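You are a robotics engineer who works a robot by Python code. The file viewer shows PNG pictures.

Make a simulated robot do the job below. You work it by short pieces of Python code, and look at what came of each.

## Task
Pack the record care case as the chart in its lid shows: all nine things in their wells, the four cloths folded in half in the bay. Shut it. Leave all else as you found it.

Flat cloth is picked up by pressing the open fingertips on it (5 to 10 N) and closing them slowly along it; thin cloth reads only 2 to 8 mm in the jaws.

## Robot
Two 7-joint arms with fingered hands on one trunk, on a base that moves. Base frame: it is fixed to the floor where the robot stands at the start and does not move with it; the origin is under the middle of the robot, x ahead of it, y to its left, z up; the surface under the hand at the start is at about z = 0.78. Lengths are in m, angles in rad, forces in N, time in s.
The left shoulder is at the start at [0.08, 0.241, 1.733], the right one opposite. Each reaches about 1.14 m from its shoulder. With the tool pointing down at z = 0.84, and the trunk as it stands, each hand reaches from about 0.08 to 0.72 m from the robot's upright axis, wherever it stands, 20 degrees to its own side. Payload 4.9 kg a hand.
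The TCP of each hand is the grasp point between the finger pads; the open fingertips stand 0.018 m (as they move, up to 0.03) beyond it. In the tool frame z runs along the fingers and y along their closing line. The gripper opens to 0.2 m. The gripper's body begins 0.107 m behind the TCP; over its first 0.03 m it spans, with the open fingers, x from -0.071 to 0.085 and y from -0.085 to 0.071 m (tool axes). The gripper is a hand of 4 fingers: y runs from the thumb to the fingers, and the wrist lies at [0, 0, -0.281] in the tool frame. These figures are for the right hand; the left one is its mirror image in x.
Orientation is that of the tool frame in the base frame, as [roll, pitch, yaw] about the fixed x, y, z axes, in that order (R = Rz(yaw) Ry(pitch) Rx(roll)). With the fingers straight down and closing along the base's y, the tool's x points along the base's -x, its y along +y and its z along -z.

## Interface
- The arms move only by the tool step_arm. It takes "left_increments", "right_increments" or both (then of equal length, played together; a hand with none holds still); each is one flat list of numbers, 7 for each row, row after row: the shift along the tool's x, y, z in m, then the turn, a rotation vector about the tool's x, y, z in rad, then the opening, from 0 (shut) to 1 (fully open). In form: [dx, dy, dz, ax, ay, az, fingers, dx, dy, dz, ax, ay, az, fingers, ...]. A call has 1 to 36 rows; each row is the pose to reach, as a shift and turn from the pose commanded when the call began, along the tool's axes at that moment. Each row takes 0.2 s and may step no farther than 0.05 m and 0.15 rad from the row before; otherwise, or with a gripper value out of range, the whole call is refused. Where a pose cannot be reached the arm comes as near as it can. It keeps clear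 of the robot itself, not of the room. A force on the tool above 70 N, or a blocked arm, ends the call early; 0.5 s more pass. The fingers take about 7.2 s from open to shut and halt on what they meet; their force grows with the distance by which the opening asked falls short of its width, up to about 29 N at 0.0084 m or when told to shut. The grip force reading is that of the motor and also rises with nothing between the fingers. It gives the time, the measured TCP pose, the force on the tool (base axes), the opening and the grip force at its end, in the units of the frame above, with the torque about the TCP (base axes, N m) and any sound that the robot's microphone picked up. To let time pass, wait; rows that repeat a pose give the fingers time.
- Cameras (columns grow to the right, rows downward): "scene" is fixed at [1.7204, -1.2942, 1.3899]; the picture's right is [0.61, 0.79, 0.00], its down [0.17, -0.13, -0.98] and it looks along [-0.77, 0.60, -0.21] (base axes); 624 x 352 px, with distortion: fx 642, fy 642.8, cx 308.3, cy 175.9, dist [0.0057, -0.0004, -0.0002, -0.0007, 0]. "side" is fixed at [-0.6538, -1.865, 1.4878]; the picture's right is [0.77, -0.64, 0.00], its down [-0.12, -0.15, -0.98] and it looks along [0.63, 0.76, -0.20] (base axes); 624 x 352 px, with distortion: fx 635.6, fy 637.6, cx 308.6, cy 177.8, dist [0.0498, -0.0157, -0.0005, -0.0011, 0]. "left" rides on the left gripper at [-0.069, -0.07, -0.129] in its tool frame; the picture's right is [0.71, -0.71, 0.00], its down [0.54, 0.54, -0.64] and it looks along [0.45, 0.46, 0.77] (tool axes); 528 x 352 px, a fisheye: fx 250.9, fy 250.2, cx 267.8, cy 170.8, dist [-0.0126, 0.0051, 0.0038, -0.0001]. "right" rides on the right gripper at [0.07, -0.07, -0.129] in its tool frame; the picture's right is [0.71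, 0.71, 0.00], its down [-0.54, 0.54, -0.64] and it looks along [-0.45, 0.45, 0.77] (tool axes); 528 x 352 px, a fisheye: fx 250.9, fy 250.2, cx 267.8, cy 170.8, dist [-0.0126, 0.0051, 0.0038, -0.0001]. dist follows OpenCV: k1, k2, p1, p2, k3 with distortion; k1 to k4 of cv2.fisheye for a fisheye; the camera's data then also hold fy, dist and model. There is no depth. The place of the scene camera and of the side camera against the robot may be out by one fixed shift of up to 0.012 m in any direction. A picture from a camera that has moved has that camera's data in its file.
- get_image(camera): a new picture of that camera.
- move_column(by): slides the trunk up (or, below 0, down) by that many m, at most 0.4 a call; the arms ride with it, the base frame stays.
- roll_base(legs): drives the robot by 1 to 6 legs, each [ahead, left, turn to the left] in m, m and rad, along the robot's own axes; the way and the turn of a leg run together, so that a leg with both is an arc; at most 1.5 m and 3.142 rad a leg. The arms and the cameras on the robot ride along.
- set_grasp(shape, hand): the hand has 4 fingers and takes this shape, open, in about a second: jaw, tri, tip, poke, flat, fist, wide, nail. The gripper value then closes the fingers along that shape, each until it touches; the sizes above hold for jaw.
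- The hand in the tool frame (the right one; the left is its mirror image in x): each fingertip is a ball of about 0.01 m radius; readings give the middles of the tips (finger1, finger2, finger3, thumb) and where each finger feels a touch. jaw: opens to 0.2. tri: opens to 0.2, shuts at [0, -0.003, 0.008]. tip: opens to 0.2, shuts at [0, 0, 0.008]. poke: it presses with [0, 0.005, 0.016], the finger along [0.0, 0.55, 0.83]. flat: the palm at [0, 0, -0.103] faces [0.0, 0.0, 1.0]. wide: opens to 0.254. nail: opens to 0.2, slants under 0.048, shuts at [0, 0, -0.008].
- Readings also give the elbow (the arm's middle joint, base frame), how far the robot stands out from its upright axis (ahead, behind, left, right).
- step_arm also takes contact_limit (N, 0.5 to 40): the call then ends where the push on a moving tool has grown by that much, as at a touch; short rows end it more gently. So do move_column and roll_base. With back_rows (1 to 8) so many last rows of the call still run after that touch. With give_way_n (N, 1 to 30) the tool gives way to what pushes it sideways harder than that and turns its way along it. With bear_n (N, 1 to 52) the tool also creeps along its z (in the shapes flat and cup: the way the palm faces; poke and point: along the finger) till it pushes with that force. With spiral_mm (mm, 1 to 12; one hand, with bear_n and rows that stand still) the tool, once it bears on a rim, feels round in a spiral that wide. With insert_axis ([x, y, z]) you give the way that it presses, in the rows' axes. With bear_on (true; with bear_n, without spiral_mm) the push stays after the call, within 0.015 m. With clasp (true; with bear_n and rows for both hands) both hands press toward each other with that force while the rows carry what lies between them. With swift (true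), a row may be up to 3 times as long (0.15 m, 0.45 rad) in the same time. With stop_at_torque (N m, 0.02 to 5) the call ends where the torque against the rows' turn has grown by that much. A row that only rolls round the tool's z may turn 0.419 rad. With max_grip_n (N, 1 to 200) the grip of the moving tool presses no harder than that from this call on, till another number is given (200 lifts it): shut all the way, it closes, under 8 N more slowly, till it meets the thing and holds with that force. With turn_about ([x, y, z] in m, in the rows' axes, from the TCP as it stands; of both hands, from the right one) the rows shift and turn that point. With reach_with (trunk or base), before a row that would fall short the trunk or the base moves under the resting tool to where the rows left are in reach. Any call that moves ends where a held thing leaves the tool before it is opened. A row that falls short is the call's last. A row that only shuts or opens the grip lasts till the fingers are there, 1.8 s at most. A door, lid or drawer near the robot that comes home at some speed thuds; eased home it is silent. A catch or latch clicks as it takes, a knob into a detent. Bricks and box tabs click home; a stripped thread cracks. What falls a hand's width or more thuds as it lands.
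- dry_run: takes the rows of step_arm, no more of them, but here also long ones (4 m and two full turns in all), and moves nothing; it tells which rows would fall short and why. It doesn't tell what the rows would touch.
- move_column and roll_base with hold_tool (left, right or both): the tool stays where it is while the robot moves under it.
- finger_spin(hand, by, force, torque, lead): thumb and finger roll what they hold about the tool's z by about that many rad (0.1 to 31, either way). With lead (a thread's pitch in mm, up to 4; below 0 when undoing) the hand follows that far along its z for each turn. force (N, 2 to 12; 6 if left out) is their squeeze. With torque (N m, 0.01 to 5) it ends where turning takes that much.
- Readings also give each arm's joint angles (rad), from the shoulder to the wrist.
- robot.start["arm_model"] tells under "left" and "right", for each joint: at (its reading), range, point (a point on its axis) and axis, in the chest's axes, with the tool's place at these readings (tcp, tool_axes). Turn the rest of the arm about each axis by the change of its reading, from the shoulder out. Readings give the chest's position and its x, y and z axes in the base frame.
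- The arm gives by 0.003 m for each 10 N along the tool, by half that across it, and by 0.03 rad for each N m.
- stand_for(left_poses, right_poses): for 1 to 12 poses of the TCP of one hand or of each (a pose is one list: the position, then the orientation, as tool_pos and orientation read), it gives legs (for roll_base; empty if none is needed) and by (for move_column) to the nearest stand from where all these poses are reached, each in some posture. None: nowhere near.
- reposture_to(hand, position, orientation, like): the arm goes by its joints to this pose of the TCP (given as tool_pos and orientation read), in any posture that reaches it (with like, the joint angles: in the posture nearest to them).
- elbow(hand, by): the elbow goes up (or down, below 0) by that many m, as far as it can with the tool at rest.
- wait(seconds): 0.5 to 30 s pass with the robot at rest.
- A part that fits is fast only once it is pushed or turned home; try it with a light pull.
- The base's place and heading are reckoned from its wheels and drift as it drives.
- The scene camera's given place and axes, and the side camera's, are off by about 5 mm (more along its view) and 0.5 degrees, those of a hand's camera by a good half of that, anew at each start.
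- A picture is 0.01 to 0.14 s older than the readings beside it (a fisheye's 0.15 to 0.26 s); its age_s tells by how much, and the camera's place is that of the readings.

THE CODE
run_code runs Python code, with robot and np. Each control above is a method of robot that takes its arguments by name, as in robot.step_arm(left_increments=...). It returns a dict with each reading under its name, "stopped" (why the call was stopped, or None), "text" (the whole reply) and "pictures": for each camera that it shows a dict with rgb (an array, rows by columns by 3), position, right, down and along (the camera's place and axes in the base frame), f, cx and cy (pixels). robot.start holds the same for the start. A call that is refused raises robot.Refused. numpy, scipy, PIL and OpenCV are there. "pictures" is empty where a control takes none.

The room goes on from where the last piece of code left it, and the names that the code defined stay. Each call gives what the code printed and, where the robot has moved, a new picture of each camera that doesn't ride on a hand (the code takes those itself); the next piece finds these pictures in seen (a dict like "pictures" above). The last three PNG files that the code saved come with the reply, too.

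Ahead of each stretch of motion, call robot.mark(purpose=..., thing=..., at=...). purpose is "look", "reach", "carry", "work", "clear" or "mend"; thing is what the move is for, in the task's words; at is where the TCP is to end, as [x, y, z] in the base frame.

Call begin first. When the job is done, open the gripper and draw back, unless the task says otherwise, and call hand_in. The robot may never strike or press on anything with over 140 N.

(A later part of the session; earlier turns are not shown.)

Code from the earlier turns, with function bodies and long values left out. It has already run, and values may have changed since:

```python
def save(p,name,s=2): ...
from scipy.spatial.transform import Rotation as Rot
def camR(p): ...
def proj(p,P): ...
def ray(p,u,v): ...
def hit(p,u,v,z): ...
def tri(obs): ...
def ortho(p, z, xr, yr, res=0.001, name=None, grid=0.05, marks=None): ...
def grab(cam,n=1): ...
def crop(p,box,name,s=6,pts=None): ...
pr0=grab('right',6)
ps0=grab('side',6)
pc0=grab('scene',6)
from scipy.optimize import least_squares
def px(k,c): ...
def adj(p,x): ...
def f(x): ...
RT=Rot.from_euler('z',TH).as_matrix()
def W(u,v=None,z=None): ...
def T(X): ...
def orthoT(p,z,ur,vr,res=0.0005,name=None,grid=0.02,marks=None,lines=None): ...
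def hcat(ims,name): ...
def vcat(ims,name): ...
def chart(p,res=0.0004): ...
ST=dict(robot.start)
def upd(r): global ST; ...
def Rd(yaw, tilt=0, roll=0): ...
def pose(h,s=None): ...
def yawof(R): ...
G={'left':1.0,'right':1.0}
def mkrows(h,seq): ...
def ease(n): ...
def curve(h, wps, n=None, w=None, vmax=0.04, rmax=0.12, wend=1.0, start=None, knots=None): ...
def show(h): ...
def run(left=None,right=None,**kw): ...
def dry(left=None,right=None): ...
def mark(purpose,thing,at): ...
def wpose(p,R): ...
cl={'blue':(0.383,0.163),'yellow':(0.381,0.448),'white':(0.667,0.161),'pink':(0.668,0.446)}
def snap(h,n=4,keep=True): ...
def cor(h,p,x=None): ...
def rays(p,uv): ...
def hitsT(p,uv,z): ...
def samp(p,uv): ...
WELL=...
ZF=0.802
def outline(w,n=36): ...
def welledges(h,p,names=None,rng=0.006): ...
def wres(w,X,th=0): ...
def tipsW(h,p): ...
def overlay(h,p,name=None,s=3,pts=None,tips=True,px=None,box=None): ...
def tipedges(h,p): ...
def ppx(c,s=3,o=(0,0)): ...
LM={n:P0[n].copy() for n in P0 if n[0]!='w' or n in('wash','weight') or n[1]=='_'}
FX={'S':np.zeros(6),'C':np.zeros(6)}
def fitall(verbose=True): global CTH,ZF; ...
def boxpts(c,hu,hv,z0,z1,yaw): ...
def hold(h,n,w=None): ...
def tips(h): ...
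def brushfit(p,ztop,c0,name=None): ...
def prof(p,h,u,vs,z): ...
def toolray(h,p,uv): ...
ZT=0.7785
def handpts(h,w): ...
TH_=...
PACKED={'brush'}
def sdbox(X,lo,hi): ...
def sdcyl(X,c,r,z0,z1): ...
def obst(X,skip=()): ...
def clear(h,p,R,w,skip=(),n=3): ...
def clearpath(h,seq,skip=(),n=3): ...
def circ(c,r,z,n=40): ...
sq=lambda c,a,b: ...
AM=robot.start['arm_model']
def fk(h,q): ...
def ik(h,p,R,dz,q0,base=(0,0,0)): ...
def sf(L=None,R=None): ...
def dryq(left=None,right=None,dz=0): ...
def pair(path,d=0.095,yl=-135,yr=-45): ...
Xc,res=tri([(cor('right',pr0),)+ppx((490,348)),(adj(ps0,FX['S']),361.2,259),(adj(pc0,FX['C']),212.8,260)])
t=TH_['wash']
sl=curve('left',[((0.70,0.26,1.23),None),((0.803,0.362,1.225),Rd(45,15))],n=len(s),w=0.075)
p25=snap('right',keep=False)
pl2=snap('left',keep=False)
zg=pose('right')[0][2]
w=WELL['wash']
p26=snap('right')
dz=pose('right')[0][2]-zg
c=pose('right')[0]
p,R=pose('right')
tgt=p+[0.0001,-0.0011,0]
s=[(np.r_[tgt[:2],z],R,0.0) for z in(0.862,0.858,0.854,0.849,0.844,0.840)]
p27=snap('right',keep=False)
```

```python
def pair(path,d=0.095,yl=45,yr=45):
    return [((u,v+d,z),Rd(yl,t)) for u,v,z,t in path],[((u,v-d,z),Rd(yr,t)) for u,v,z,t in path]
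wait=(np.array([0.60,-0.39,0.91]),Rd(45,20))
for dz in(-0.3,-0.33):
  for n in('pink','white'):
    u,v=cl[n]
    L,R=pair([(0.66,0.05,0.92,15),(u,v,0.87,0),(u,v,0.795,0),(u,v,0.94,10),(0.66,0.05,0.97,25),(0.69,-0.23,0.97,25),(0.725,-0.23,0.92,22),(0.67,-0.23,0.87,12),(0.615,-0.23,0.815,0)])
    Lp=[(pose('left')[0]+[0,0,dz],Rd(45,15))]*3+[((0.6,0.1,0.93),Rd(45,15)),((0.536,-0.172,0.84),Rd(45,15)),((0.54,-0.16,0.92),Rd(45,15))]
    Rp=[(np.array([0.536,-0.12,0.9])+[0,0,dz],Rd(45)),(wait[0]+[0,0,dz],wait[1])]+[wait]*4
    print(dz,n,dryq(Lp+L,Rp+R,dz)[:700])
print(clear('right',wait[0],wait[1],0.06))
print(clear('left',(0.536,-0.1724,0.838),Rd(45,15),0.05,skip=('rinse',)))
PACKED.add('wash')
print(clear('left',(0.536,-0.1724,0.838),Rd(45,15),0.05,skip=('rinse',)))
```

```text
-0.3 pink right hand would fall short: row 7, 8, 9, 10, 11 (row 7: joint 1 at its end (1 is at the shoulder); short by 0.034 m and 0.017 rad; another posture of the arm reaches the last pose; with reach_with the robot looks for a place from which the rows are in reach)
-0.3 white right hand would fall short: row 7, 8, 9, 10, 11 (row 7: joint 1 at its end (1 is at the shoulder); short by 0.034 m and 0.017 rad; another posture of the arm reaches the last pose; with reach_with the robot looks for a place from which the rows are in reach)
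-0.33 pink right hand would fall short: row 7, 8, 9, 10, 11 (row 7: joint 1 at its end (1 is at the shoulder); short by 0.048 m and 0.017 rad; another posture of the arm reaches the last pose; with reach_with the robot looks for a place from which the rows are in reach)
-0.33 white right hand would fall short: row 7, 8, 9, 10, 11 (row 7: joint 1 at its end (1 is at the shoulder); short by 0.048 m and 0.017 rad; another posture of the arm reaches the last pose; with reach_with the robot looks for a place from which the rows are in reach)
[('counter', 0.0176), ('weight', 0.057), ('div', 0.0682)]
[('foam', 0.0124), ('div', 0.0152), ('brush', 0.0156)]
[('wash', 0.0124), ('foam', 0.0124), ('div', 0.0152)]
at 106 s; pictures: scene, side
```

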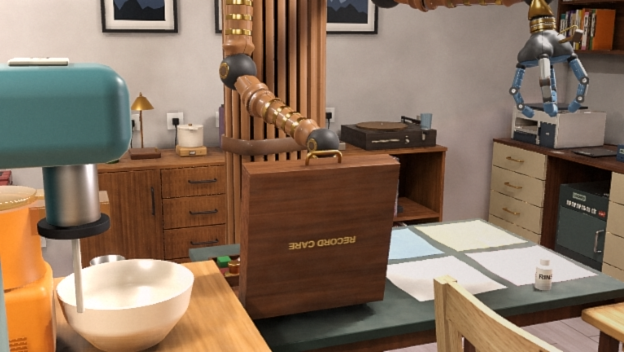

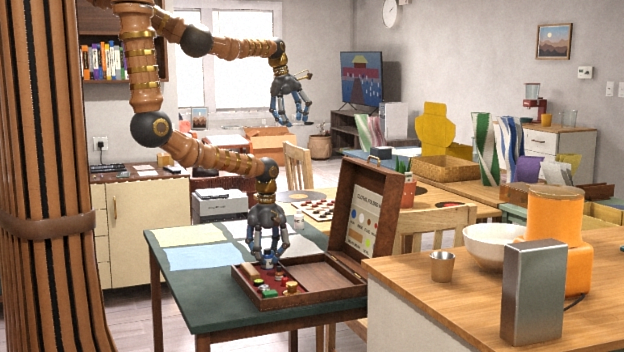

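```python
CH0=np.array(ST['chest position'])
qR=np.array(ST['right_joint angles'])
q1,e,el,d=ik('right',(0.536,-0.115,0.905),Rd(45),0,qR); print(q1.round(2),el.round(2))
wait=(np.array([0.59,-0.385,0.925]),Rd(45,20))
for g in([0.3,0.3,-0.1,1.4,0,-1.0,-2.2],[0.7,0.35,-0.5,1.4,0.2,-1.0,-2.2],[1.0,0.4,-0.8,1.4,0.3,-1.0,-2.2]):
    q2,e,el,d=ik('right',wait[0],wait[1],0,np.array(g)); print('end',q2.round(2),round(e,4),el.round(2))
    P=[]
    for t in np.linspace(0,1,9):
        a,b,_=fk('right',q1+(q2-q1)*t); P.append((T(a+CH0),RT.T@b,0.25))
    print(np.array([x[0] for x in P]).round(3).tolist()); clearpath('right',P)
    print('  lowered',ik('right',wait[0],wait[1],-0.3,q2)[0].round(2))
```

```text
[-0.95 -0.2   0.84  1.54  0.15 -1.41 -1.95] [ 0.17 -0.27  1.29]
end [ 0.51 -0.14  0.25  1.56  0.2  -1.12 -2.86] 0.0 [ 0.13 -0.21  1.29]
[[0.536, -0.115, 0.905], [0.546, -0.141, 0.903], [0.555, -0.169, 0.903], [0.564, -0.198, 0.903], [0.573, -0.23, 0.905], [0.581, -0.264, 0.908], [0.587, -0.301, 0.913], [0.59, -0.341, 0.918], [0.59, -0.385, 0.925]]
clear [('wash', (0.0211, 1)), ('counter', (0.0335, 8)), ('sty', (0.0361, 3))]
  lowered [ 0.53 -0.04  0.27  2.22  0.18 -1.87 -2.76]
end [ 0.92 -0.13 -0.1   1.56  0.17 -1.14 -2.92] 0.0 [ 0.14 -0.19  1.29]
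[[0.536, -0.115, 0.905], [0.54, -0.142, 0.901], [0.546, -0.168, 0.899], [0.554, -0.195, 0.898], [0.562, -0.225, 0.9], [0.572, -0.258, 0.904], [0.581, -0.295, 0.909], [0.587, -0.337, 0.916], [0.59, -0.385, 0.925]]
clear [('wash', (0.02, 1)), ('sty', (0.0313, 3)), ('counter', (0.0335, 8))]
  lowered [ 0.92 -0.04 -0.1   2.22  0.17 -1.87 -2.78]
end [ 1.12 -0.14 -0.26  1.56  0.16 -1.14 -2.95] 0.0 [ 0.15 -0.18  1.29]
[[0.536, -0.115, 0.905], [0.537, -0.143, 0.899], [0.541, -0.169, 0.896], [0.547, -0.195, 0.895], [0.556, -0.223, 0.897], [0.567, -0.254, 0.901], [0.577, -0.292, 0.907], [0.586, -0.335, 0.915], [0.59, -0.385, 0.925]]
clear [('wash', (0.0199, 1)), ('sty', (0.0292, 3)), ('counter', (0.0335, 8))]
  lowered [ 1.1  -0.04 -0.29  2.22  0.16 -1.87 -2.79]
at 106 s; pictures: none, as the robot has not moved
```

```python
def ikj(h,p,R,dz,q0,j2):
    pw=W(p)-CH0-[0,0,dz]; Rw=RT@R; rg=np.array(AM[h]['range'])
    def f(q):
        a,b,P=fk(h,q); return np.r_[(a-pw)*100,Rot.from_matrix(b.T@Rw).as_rotvec()*30,(q[1]-j2)*3]
    s=least_squares(f,np.clip(q0,rg[:,0]+.06,rg[:,1]-.06),bounds=(rg[:,0]+.05,rg[:,1]-.05)); a,b,P=fk(h,s.x)
    return s.x,np.linalg.norm(a-pw),T(P[3]+CH0+[0,0,dz])
for j2 in(0.15,0.3,0.45):
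    q2,e,el=ikj('right',wait[0],wait[1],0,np.array([1.2,j2,-0.9,1.5,0.3,-1.0,-2.3]),j2); print('end',q2.round(2),round(e,4),el.round(2))
    P=[]
    for t in np.linspace(0,1,9):
        a,b,_=fk('right',q1+(q2-q1)*t); P.append((T(a+CH0),RT.T@b,0.25))
    print(np.array([x[0] for x in P]).round(3).tolist()); clearpath('right',P)
print('now',[ (q.round(2)) for q in [qR]], ST['right_elbow'], T(ST['right_elbow']))
# elbow-out at the lowered trunk for the cloth poses
for nm,p,R in[('wait',wait[0],wait[1]),('bayhi',(0.69,-0.325,0.97),Rd(45,25)),('baylo',(0.615,-0.325,0.815),Rd(45)),('blue',(0.383,0.068,0.797),Rd(45)),('yel',(0.381,0.353,0.797),Rd(45)),('pink',(0.668,0.351,0.797),Rd(45))]:
    for j2 in(0.5,0.9,1.2):
        q2,e,el=ikj('right',p,R,-0.3,np.array([0.9,j2,-0.9,1.5,0.5,-1.3,-2.0]),j2); print(nm,q2.round(2),round(e,4),el.round(2))
```

```text
end [ 0.81 -0.13 -0.    1.56  0.18 -1.13 -2.9 ] 0.0006 [ 0.14 -0.19  1.29]
[[0.536, -0.115, 0.905], [0.542, -0.142, 0.901], [0.549, -0.168, 0.9], [0.557, -0.196, 0.9], [0.566, -0.226, 0.901], [0.575, -0.259, 0.905], [0.583, -0.297, 0.91], [0.589, -0.339, 0.917], [0.59, -0.385, 0.925]]
clear [('wash', (0.0202, 1)), ('sty', (0.0325, 3)), ('counter', (0.0329, 8))]
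end [ 0.81 -0.13 -0.    1.56  0.18 -1.13 -2.9 ] 0.0009 [ 0.14 -0.19  1.29]
[[0.536, -0.115, 0.905], [0.542, -0.142, 0.901], [0.549, -0.168, 0.9], [0.557, -0.196, 0.9], [0.566, -0.226, 0.901], [0.575, -0.259, 0.905], [0.583, -0.296, 0.91], [0.589, -0.339, 0.917], [0.591, -0.385, 0.925]]
clear [('wash', (0.0202, 1)), ('sty', (0.0325, 3)), ('counter', (0.0326, 8))]
end [ 0.81 -0.13 -0.    1.56  0.18 -1.14 -2.9 ] 0.0012 [ 0.14 -0.19  1.29]
[[0.536, -0.115, 0.905], [0.542, -0.142, 0.901], [0.549, -0.168, 0.9], [0.557, -0.195, 0.9], [0.566, -0.225, 0.901], [0.575, -0.259, 0.905], [0.584, -0.296, 0.91], [0.589, -0.339, 0.917], [0.591, -0.386, 0.925]]
clear [('wash', (0.0202, 1)), ('counter', (0.0323, 8)), ('sty', (0.0325, 3))]
now [array([-0.96, -0.12,  0.89,  1.34,  0.1 , -1.27, -2.  ])] [0.091, -0.282, 1.286] [ 0.17368894 -0.24007739  1.286     ]
wait [ 0.81 -0.03 -0.    2.21  0.17 -1.87 -2.78] 0.0012 [ 0.18 -0.21  0.99]
wait [ 0.81 -0.03 -0.    2.21  0.17 -1.88 -2.78] 0.0021 [ 0.18 -0.21  0.99]
wait [ 0.81 -0.02 -0.    2.21  0.17 -1.88 -2.77] 0.0027 [ 0.18 -0.22  0.99]
bayhi [ 1.82  0.49 -1.49  2.14  0.46 -1.69 -2.1 ] 0.0002 [ 0.21 -0.41  1.04]
bayhi [ 1.8   0.9  -1.73  2.14  0.67 -1.45 -1.73] 0.0 [ 0.23 -0.54  1.15]
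bayhi [ 1.71  1.2  -1.88  2.14  0.76 -1.24 -1.48] 0.0 [ 0.26 -0.6   1.26]
baylo [ 1.8   0.5  -1.62  1.84  0.52 -1.79 -2.1 ] 0.0 [ 0.21 -0.41  1.04]
baylo [ 1.69  0.9  -1.88  1.84  0.85 -1.51 -1.76] 0.0 [ 0.26 -0.53  1.15]
baylo [ 1.54  1.2  -2.08  1.84  1.05 -1.23 -1.55] 0.0 [ 0.32 -0.57  1.25]
blue [-0.55 -0.2  -0.    2.09  0.   -1.89 -1.49] 0.0015 [ 0.12 -0.24  0.99]
blue [ 0.82  0.9  -2.17  2.1   0.71 -1.5  -0.52] 0.0 [ 0.46 -0.33  1.14]
blue [ 0.56  1.2  -2.29  2.1   0.85 -1.21 -0.23] 0.0 [ 0.56 -0.27  1.25]
yel [-0.18  0.5  -1.02  1.46  0.43 -1.72 -0.84] 0.0 [ 0.34 -0.06  1.05]
yel [-0.03  0.9  -1.64  1.46  0.91 -1.45 -0.49] 0.0 [ 0.47 -0.05  1.15]
yel [-0.11  1.2  -1.97  1.46  1.22 -1.15 -0.32] 0.0 [0.51 0.   1.26]
pink [-0.51  0.78  0.    0.73  0.   -1.51 -1.54] 0.0011 [0.39 0.05 1.14]
pink [-0.2   0.9  -0.93  0.72  0.69 -1.41 -1.28] 0.0 [0.46 0.01 1.18]
pink [-0.14  1.2  -1.85  0.72  1.52 -1.11 -1.12] 0.0 [0.51 0.02 1.26]
at 106 s; pictures: none, as the robot has not moved
```

```python
def cyc(n,hi=25):
    u,v=cl[n]
    return [(u,v,0.87,0),(u,v,0.795,0),(u,v,0.94,10),(0.66,0.05,0.97,hi),(0.69,-0.23,0.97,hi),(0.725,-0.23,0.92,22),(0.615,-0.23,0.815,0),(0.64,-0.22,0.90,15),(0.66,0.05,0.90,15)]
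for dz,seq in[(-0.3,['pink','white']),(-0.3,['white','blue']),(-0.3,['white','yellow']),(-0.25,['white','blue']),(-0.25,['white','yellow']),(-0.2,['white','blue']),(-0.2,['blue','yellow'])]:
    L,R=pair(cyc(seq[0])+cyc(seq[1])[:-2])
    Lp=[(pose('left')[0]+[0,0,dz],Rd(45,15))]
    Rp=[(np.array([0.70,0.05,0.95])+[0,0,dz],Rd(45))]
    try: print(dz,seq,dryq(Lp+L,Rp+R,dz)[:600])
    except robot.Refused as e: print(dz,seq,e)
```

```text
-0.3 ['pink', 'white'] every row is in reach
-0.3 ['white', 'blue'] left hand would fall short: row 11, 12 (row 11: the arm would meet the other arm; short by 0.005 m and 0.0 rad; the last pose is in reach with the trunk moved by -0.05 m; with reach_with the robot looks for a place from which the rows are in reach)
-0.3 ['white', 'yellow'] left hand would fall short: row 13, 14, 15 (row 13: the arm would meet the other arm; short by 0.044 m and 0.052 rad; the last pose is in reach with the trunk moved by -0.05 m; with reach_with the robot looks for a place from which the rows are in reach) | right hand would fall short: row 14 (row 14: the arm would meet the other arm; short by 0.476 m and 0.262 rad; another posture of the arm reaches the last pose; with reach_with the robot looks for a place from which the rows are in reach)
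-0.25 ['white', 'blue'] every row is in reach
-0.25 ['white', 'yellow'] every row is in reach
-0.2 ['white', 'blue'] every row is in reach
-0.2 ['blue', 'yellow'] every row is in reach
at 106 s; pictures: scene, side
```

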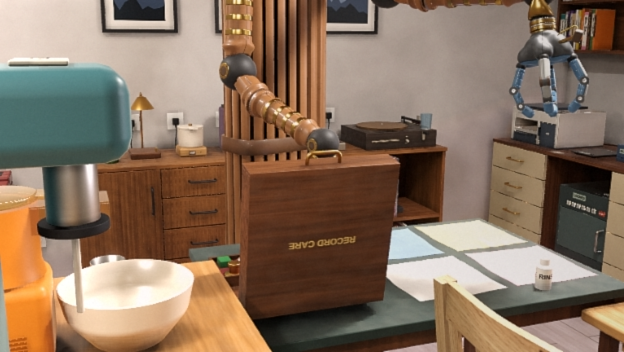

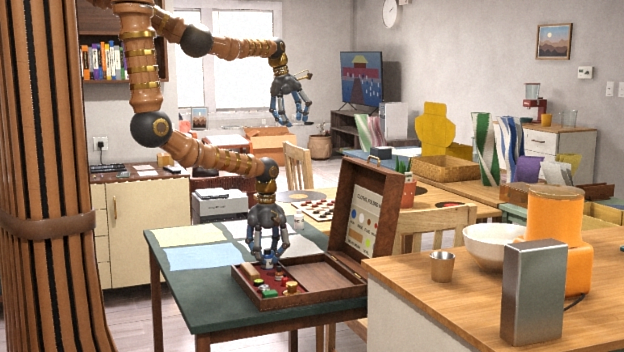

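```python
dz=-0.3
L,R=pair([(0.66,0.05,0.92,15)]+cyc('pink')[:-2])
for nm,pre,wt in[('a',[((0.536,-0.115,0.9),Rd(45)),((0.66,-0.2,0.93),Rd(45,5))],((0.66,-0.37,0.92),Rd(45,5))),
              ('b',[((0.536,-0.115,0.9),Rd(45)),((0.64,-0.17,0.92),Rd(45,0))],((0.64,-0.37,0.90),Rd(45,0))),
              ('c',[((0.536,-0.115,0.9),Rd(45)),((0.66,-0.12,0.92),Rd(45,0))],((0.65,-0.37,0.91),Rd(45,15)))]:
    for late in(0,1):
        Rp=[(np.array(a)+[0,0,dz],b) for a,b in pre]+[(np.array(wt[0])+[0,0,dz],wt[1]) if not late else pre[-1]]+[wt]*3
        Lp=[(pose('left')[0]+[0,0,dz],Rd(45,15))]*3+[((0.6,0.1,0.93),Rd(45,15)),((0.536,-0.172,0.84),Rd(45,15)),((0.54,-0.16,0.92),Rd(45,15))]
        print(nm,late,dryq(Lp+L,Rp+R,dz)[:300], clear('right',wt[0],wt[1],0.06,n=2))
```

```text
a 0 left hand would fall short: row 5, 6 (row 5: the arm would meet the other arm; short by 0.046 m and 0.0 rad; the last pose is in reach with the trunk moved by -0.05 m; with reach_with the robot looks for a place from which the rows are in reach) [('counter', 0.0076), ('lid', 0.0679)]
a 1 left hand would fall short: row 5, 6 (row 5: the arm would meet the other arm; short by 0.047 m and 0.0 rad; the last pose is in reach with the trunk moved by -0.05 m; with reach_with the robot looks for a place from which the rows are in reach) [('counter', 0.0076), ('lid', 0.0679)]
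b 0 left hand would fall short: row 5, 6 (row 5: the arm would meet the other arm; short by 0.037 m and 0.0 rad; the last pose is in reach with the trunk moved by -0.05 m; with reach_with the robot looks for a place from which the rows are in reach) [('counter', -0.0038), ('rwall', 0.0672)]
b 1 left hand would fall short: row 5, 6, 7 (row 5: the arm would meet the other arm; short by 0.049 m and 0.0 rad; the last pose is in reach with the trunk moved by -0.05 m; with reach_with the robot looks for a place from which the rows are in reach) [('counter', -0.0038), ('rwall', 0.0672)]
c 0 every row is in reach [('counter', 0.0059), ('rwall', 0.0705)]
c 1 every row is in reach [('counter', 0.0059), ('rwall', 0.0705)]
at 106 s; pictures: scene, side
```

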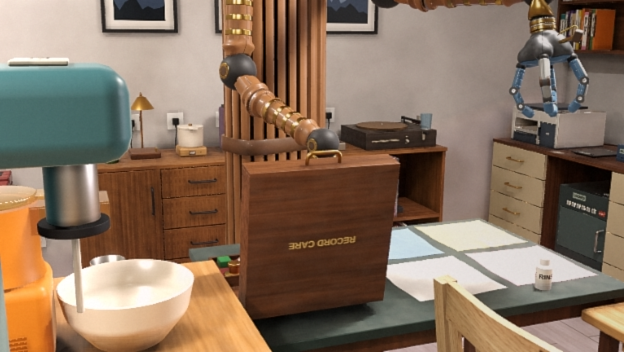

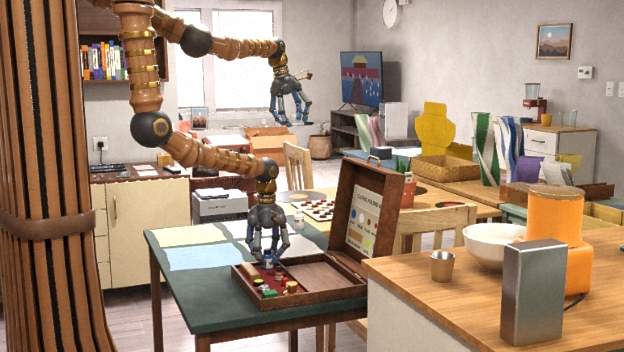

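```python
_ob=obst
def obst(X,skip=()):
    o=_ob(X,skip); o['counter']=sdbox(X,(0.70,-1.5,0),(1.5,-0.425,0.915)); return o
wt=(np.array([0.64,-0.385,0.925]),Rd(45,15))
s=curve('right',[((0.538,-0.111,0.885),None),((0.60,-0.118,0.918),None),((0.665,-0.17,0.925),Rd(45,2)),wt],n=14,w=0.06,wend=0.5,vmax=0.045)
G['right']=0.25
clearpath('right',[(a,b,max(c,0.25)) for a,b,c in s])
L,R=pair([(0.66,0.05,0.92,15)]+cyc('pink')[:-2])
Rp=[(a+[0,0,dz],b) for a,b,_ in s]+[wt]*3
Lp=[(pose('left')[0]+[0,0,dz],Rd(45,15))]*len(s)+[((0.6,0.1,0.93),Rd(45,15)),((0.536,-0.172,0.84),Rd(45,15)),((0.54,-0.16,0.92),Rd(45,15))]
res=dryq(Lp+L,Rp+R,dz); print(res)
if res.startswith('every'):
    mark('clear','blue wash bottle',wt[0])
    p,R=pose('right'); r=run(right=[(p,R,0.05/0.2)])
    s=curve('right',[((0.538,-0.111,0.885),None),((0.60,-0.118,0.918),None),((0.665,-0.17,0.925),Rd(45,2)),wt],n=14,w=0.06,vmax=0.045)
    r=run(right=s)
    p28=snap('right',keep=False); overlay('right',p28,'a.png',3,tips=False)
```

```text
clear [('wash', (0.0031, 0)), ('lwall', (0.0236, 0)), ('div', (0.0252, 0))]
every row is in reach
t 106.8 stopped: None ["right joints allow a turn about the tool's z of: [5.061, -1.571]"]
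right T [ 0.5361 -0.1112  0.8405] yaw 45.0 z [-0.002 -0.002 -1.   ] w 0.05 gf 0.0 F [-0.8 -0.2  0.5] tq [ 0.05 -0.06 -0.02] q [-0.96, -0.12, 0.89, 1.342, 0.096, -1.267, -1.998]
t 110.4 stopped: None ["right joints allow a turn about the tool's z of: [6.283, -0.175]"]
right T [ 0.6392 -0.3859  0.925 ] yaw 45.9 z [ 0.258 -0.003 -0.966] w 0.0588 gf 0.0 F [0.2 1.5 0.3] tq [-0.3   0.12 -0.31] q [-0.463, 0.01, 1.201, 1.456, 0.101, -1.216, -2.803]
at 110 s; pictures: scene, side, a.png
```

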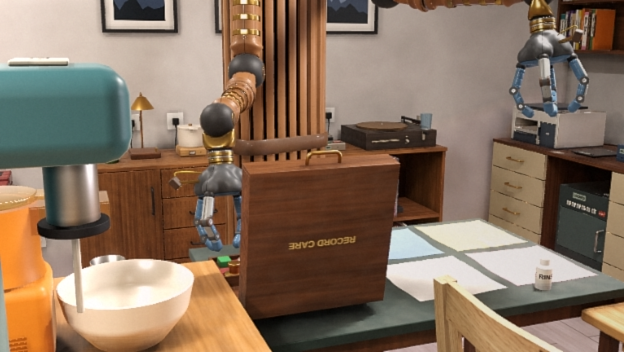

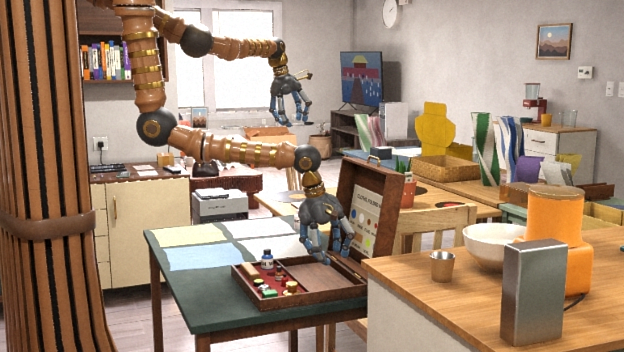

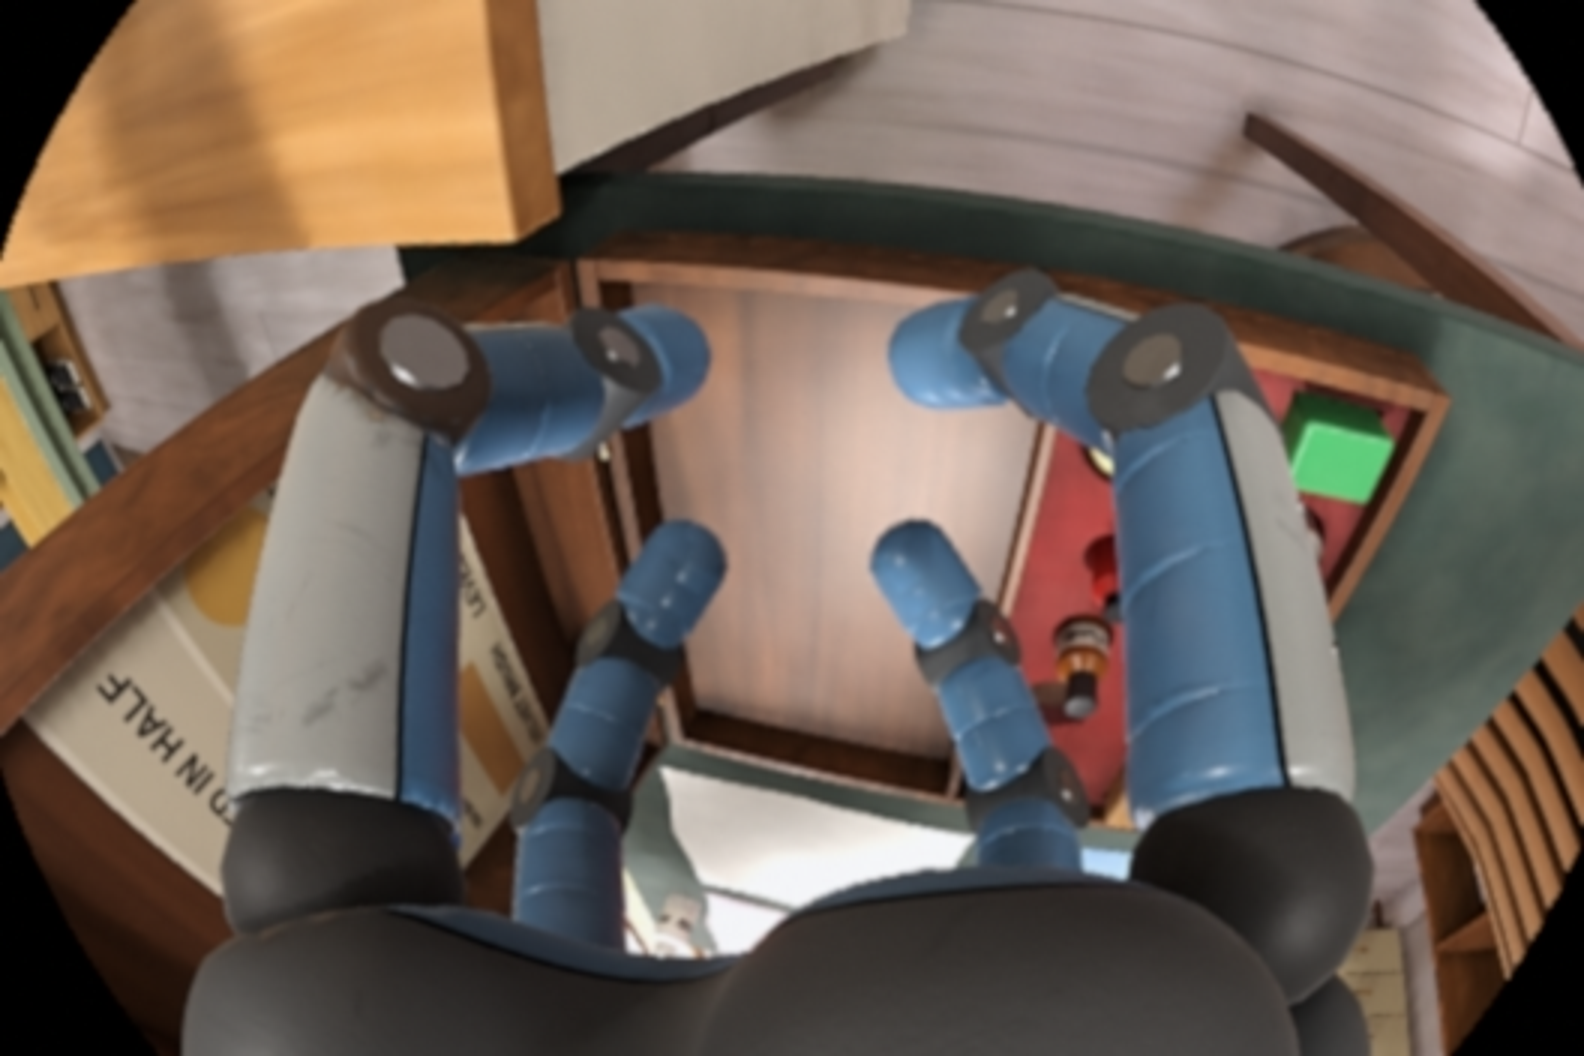

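```python
mark('reach','white rinse bottle',(0.8225,0.367,0.83))
r=upd(robot.move_column(by=-0.3,hold_tool='right')); print(r['stopped'],r['t'],r['chest position'],r['trunk travel left (down, up)'])
show('left'); show('right'); print(T(ST['left_elbow']),T(ST['right_elbow']))
pl3=snap('left',keep=False); t=TH_['rinse']; t[:2]=T(LM['rinse'])[:2]
overlay('left',pl3,'a.png',3,pts=np.vstack([circ(t,0.019,0.83,20),circ(t,0.019,ZT,20),circ(t,0.011,0.8506,12)]))
overlay('left',pl3,'b.png',10,tips=False,box=(220,60,320,160),pts=np.vstack([circ(t,0.019,0.83,20),circ(t,0.019,ZT,20),circ(t,0.011,0.8506,12)]))
```

```text
None 115.5 [0.006, -0.0023, 1.4334] [-0.451, 0.389]
left T [0.8008 0.3629 0.9266] yaw 45.8 z [ 0.258  0.002 -0.966] w 0.0745 gf 0.0 F [ 0.3 -0.9 -0.6] tq [ 0.26 -0.02  0.37] q [-0.726, 1.051, 1.306, 1.155, -0.827, -1.37, 1.667]
right T [ 0.6393 -0.3859  0.9251] yaw 45.9 z [ 0.26  -0.001 -0.966] w 0.0588 gf 0.0 F [-0.1  0.5 -1.3] tq [ 0.03  0.02 -0.18] q [-0.342, 0.25, 1.206, 2.084, -0.098, -1.943, -2.967]
[0.37828349 0.13342638 1.221     ] [ 0.27264988 -0.15955577  1.004     ]
at 116 s; pictures: scene, side, a.png, b.png
```

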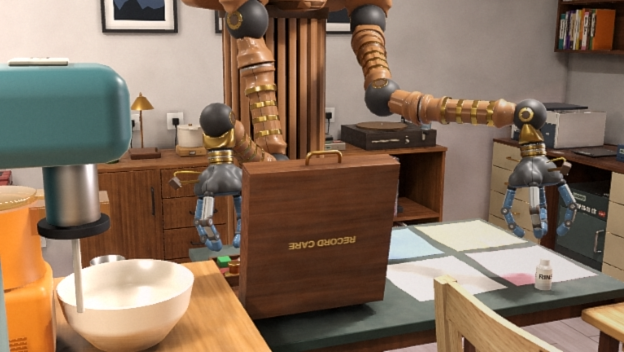

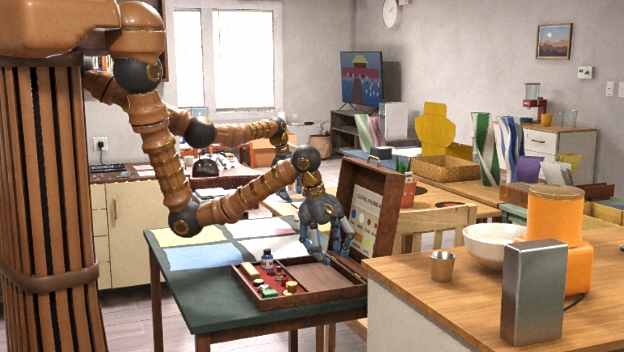

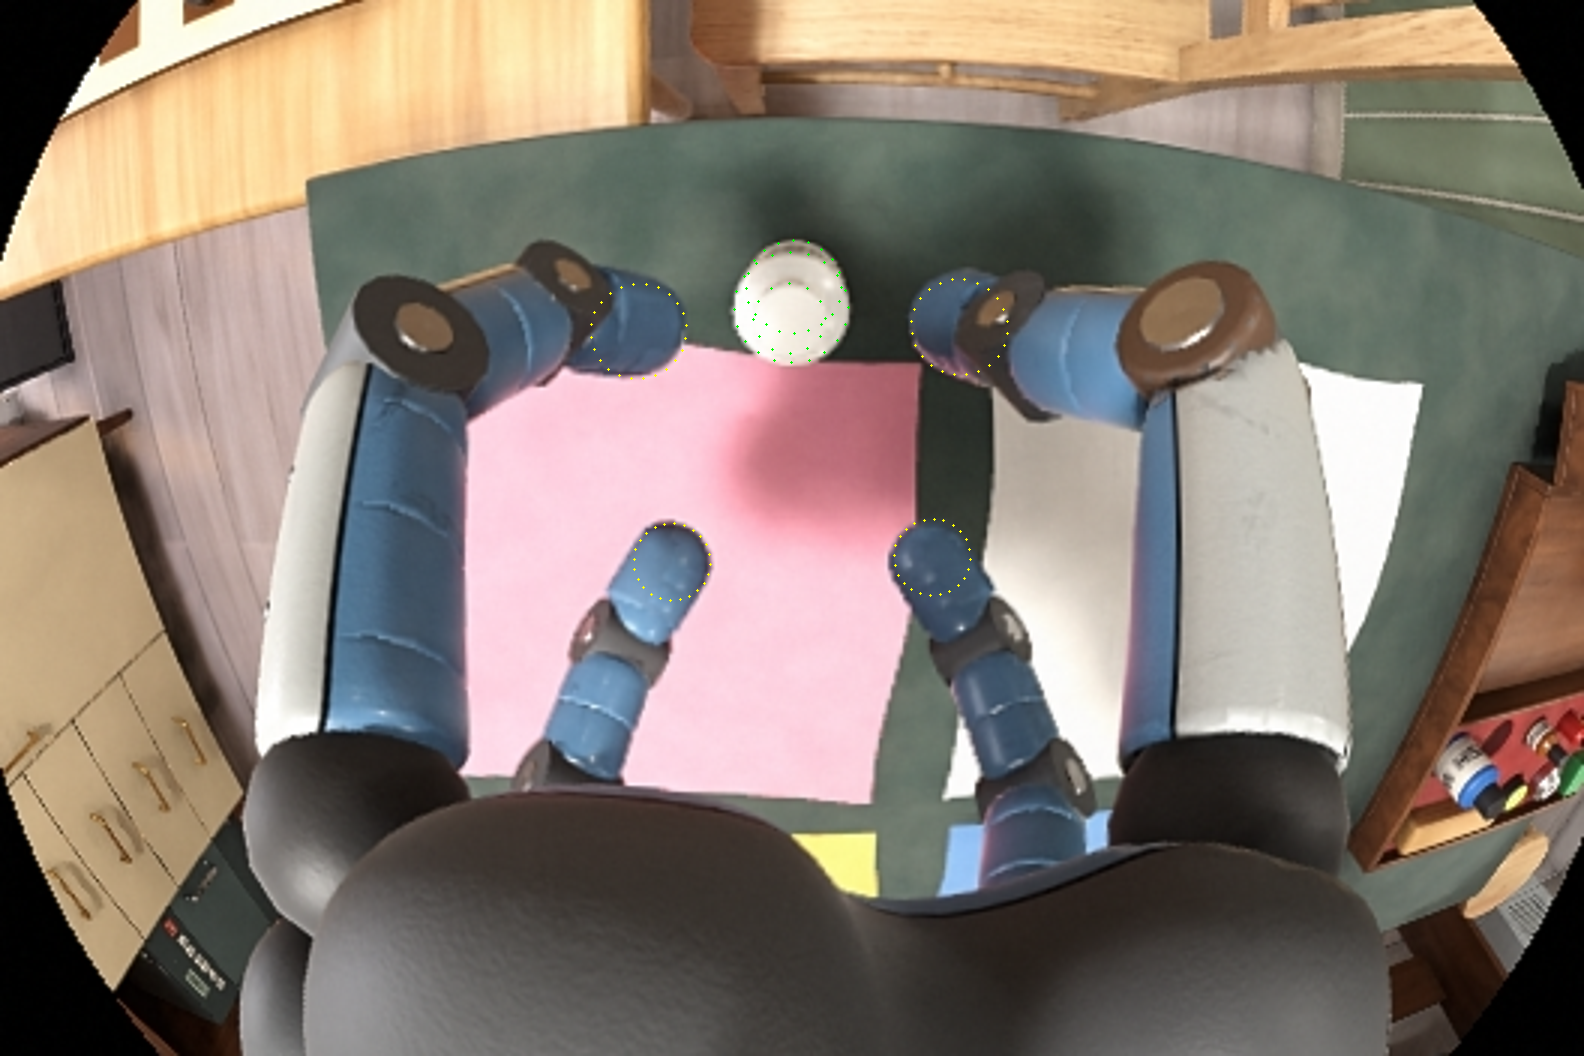

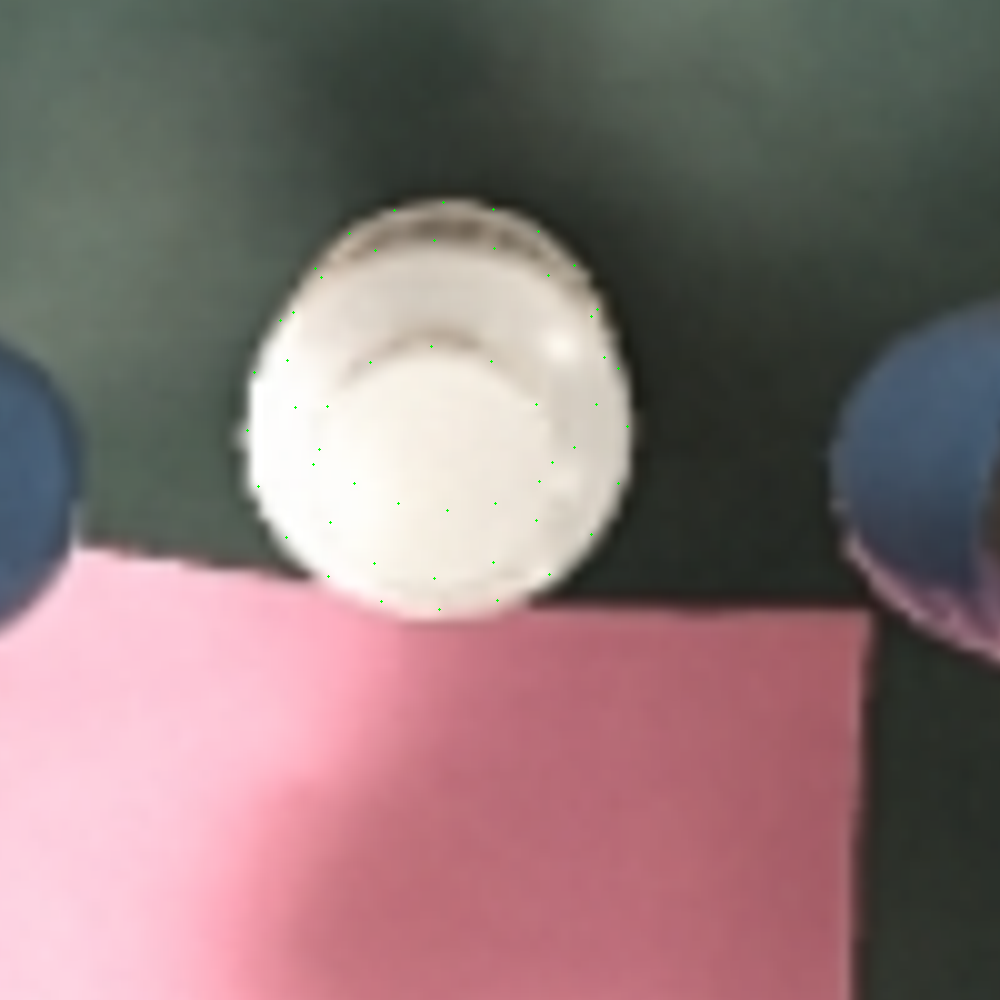

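```python
t[:2]=(0.822,0.3662); t[2]=0.019
s=curve('left',[((0.815,0.366,0.872),None),((0.820,0.3662,0.8262),Rd(45,15))],n=8,w=0.058,vmax=0.025)
clearpath('left',s); dry(left=s)
r=run(left=s)
pl4=snap('left',keep=False)
overlay('left',pl4,'a.png',6,box=(150,50,390,240),pts=np.vstack([circ(t,0.019,0.83,20),circ(t,0.019,ZT,20),circ(t,0.011,0.8506,12)]))
```

```text
clear [('rinse', (0.0066, 7)), ('lid', (0.3628, 0)), ('lwall', (0.3715, 7))]
every row is in reach
left fingertips at the last pose, as now bent (base frame): [[0.936, 0.116, 0.827], [0.875, 0.135, 0.809], [0.855, 0.072, 0.809], [0.916, 0.052, 0.827]]
t 117.6 stopped: None ["left joints allow a turn about the tool's z of: [5.061, -1.222]"]
left T [0.8203 0.3664 0.8257] yaw 46.3 z [ 0.259  0.002 -0.966] w 0.0567 gf 0.0 F [-0.1 -0.   2. ] tq [0.13 0.29 0.18] q [-0.585, 0.997, 1.279, 0.833, -0.815, -1.155, 1.782]
at 118 s; pictures: scene, side, a.png
```

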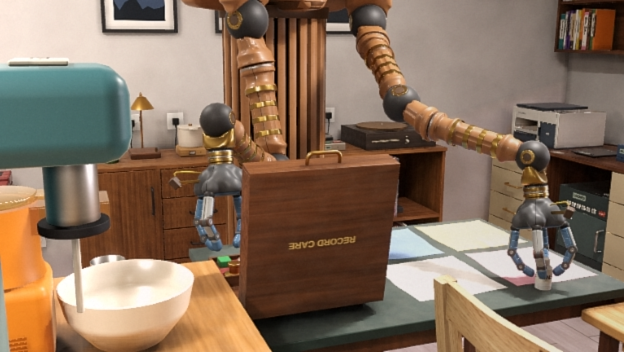

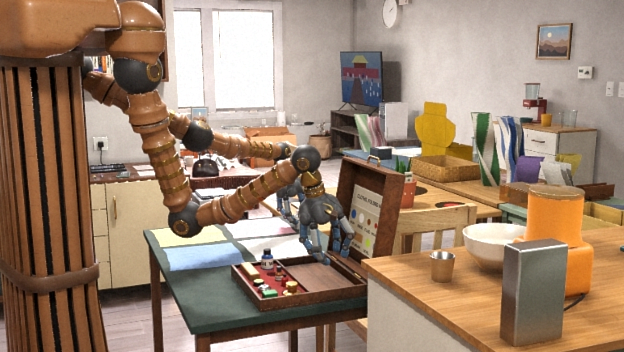

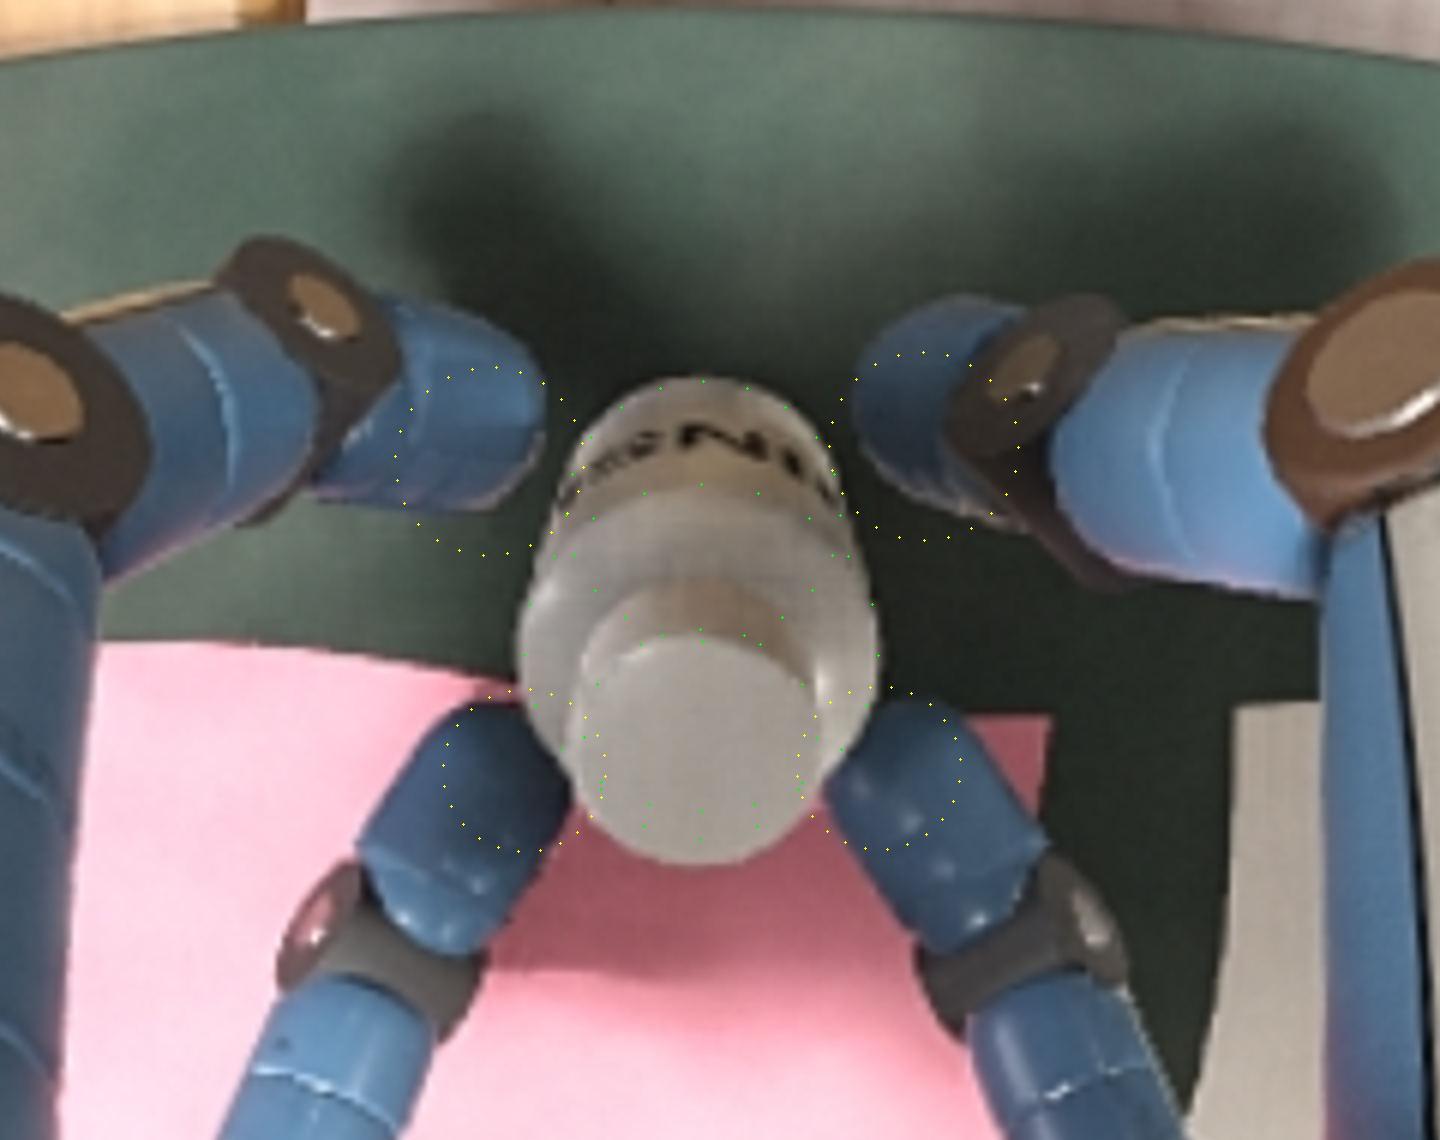

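```python
p,R=pose('left')
r=run(left=[(p,R,0.052/0.2),(p,R,0),(p,R,0)],max_grip_n=12); tips('left'); pg,Rg=pose('left')
assert 0.028<ST['left_gripper_width']<0.042
pl5=snap('left',keep=False)
w=WELL['rinse']; off=pg[:2]-np.array(t[:2]); mark('carry','white rinse bottle',(w[0]+off[0],w[1]+off[1],pg[2]+0.009))
e=np.array([w[0]+off[0],w[1]+off[1]])
s=curve('left',[((0.812,0.36,0.875),None),((0.68,0.14,0.935),None),((0.565,-0.10,0.945),None),((e[0]+0.001,e[1]+0.004,0.915),Rg),((e[0],e[1],0.859),Rg)],n=22,vmax=0.042)
clearpath('left',[(a,b,0.18) for a,b,c in s],skip=('rinse',)); dry(left=s)
r=run(left=s); tips('left')
pl6=snap('left'); pl6['E']=welledges('left',pl6,['rinse'],rng=0.004)
c,Rc=pose('left'); 
def held(pts): return (pts-pg)@Rg@Rc.T+c
bp=np.vstack([circ(t,0.019,0.83,20),circ(t,0.019,ZT,20),circ(t,0.011,0.8506,12)])
overlay('left',pl6,'a.png',6,box=(150,30,390,240),tips=False,pts=np.vstack([held(bp),circ(w,w[2],ZF,60)]))
overlay('left',pl5,'b.png',6,box=(150,30,390,240),tips=False,pts=bp)
pr=snap('right',keep=False); ps=grab('side',4)
hcat([overlay('right',pr,None,6,box=(310,170,420,290),tips=False),crop(ps,(240,235,310,305),None,10)],'c.png')
```

```text
t 119.6 stopped: None ['left_touch: [[-0.0189, 0.0004, 0.0075], [-0.0001, 0.0192, 0.0092], [0.0191, -0.0001, 0.0094], [0.0001, -0.0188, 0.0075]]', "left joints allow a turn about the tool's z of: [5.061, -1.222]"]
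left T [0.8203 0.3663 0.8254] yaw 46.3 z [ 0.259  0.002 -0.966] w 0.0343 gf 12.1 F [ 0.1 -0.2  1.6] tq [0.25 0.16 0.16] q [-0.585, 0.997, 1.281, 0.833, -0.813, -1.155, 1.782]
tips [[-0.0257, -0.0001, 0.008], [0.0003, 0.0258, 0.0078], [0.0262, -0.0002, 0.0079], [0.0, -0.0263, 0.008]]
clear [('wash', (0.0173, 26)), ('sty', (0.0234, 26)), ('brush', (0.0328, 26))]
every row is in reach
left fingertips at the last pose, as now bent (base frame): [[0.479, -0.317, 0.858], [0.445, -0.306, 0.848], [0.433, -0.341, 0.848], [0.467, -0.352, 0.858]]
t 127.2 stopped: None ['left_touch: [[-0.0196, 0.0007, 0.006], [0.0, 0.0197, 0.0085], [0.0192, 0.0004, 0.0085], [0.0002, -0.0188, 0.0062]]', "left joints allow a turn about the tool's z of: [6.283, 0.0]"]
left T [ 0.5338 -0.1722  0.8611] yaw 46.0 z [ 0.258 -0.005 -0.966] w 0.0347 gf 11.9 F [ 0.7 -0.4  0.3] tq [0.13 0.26 0.15] q [-1.464, 0.466, 0.574, 1.485, -0.389, -1.644, 2.878]
tips [[-0.0258, -0.0003, 0.0067], [0.0003, 0.0258, 0.0078], [0.0262, -0.0002, 0.0079], [0.0, -0.0263, 0.008]]
at 127 s; pictures: scene, side, a.png, b.png, c.png
```

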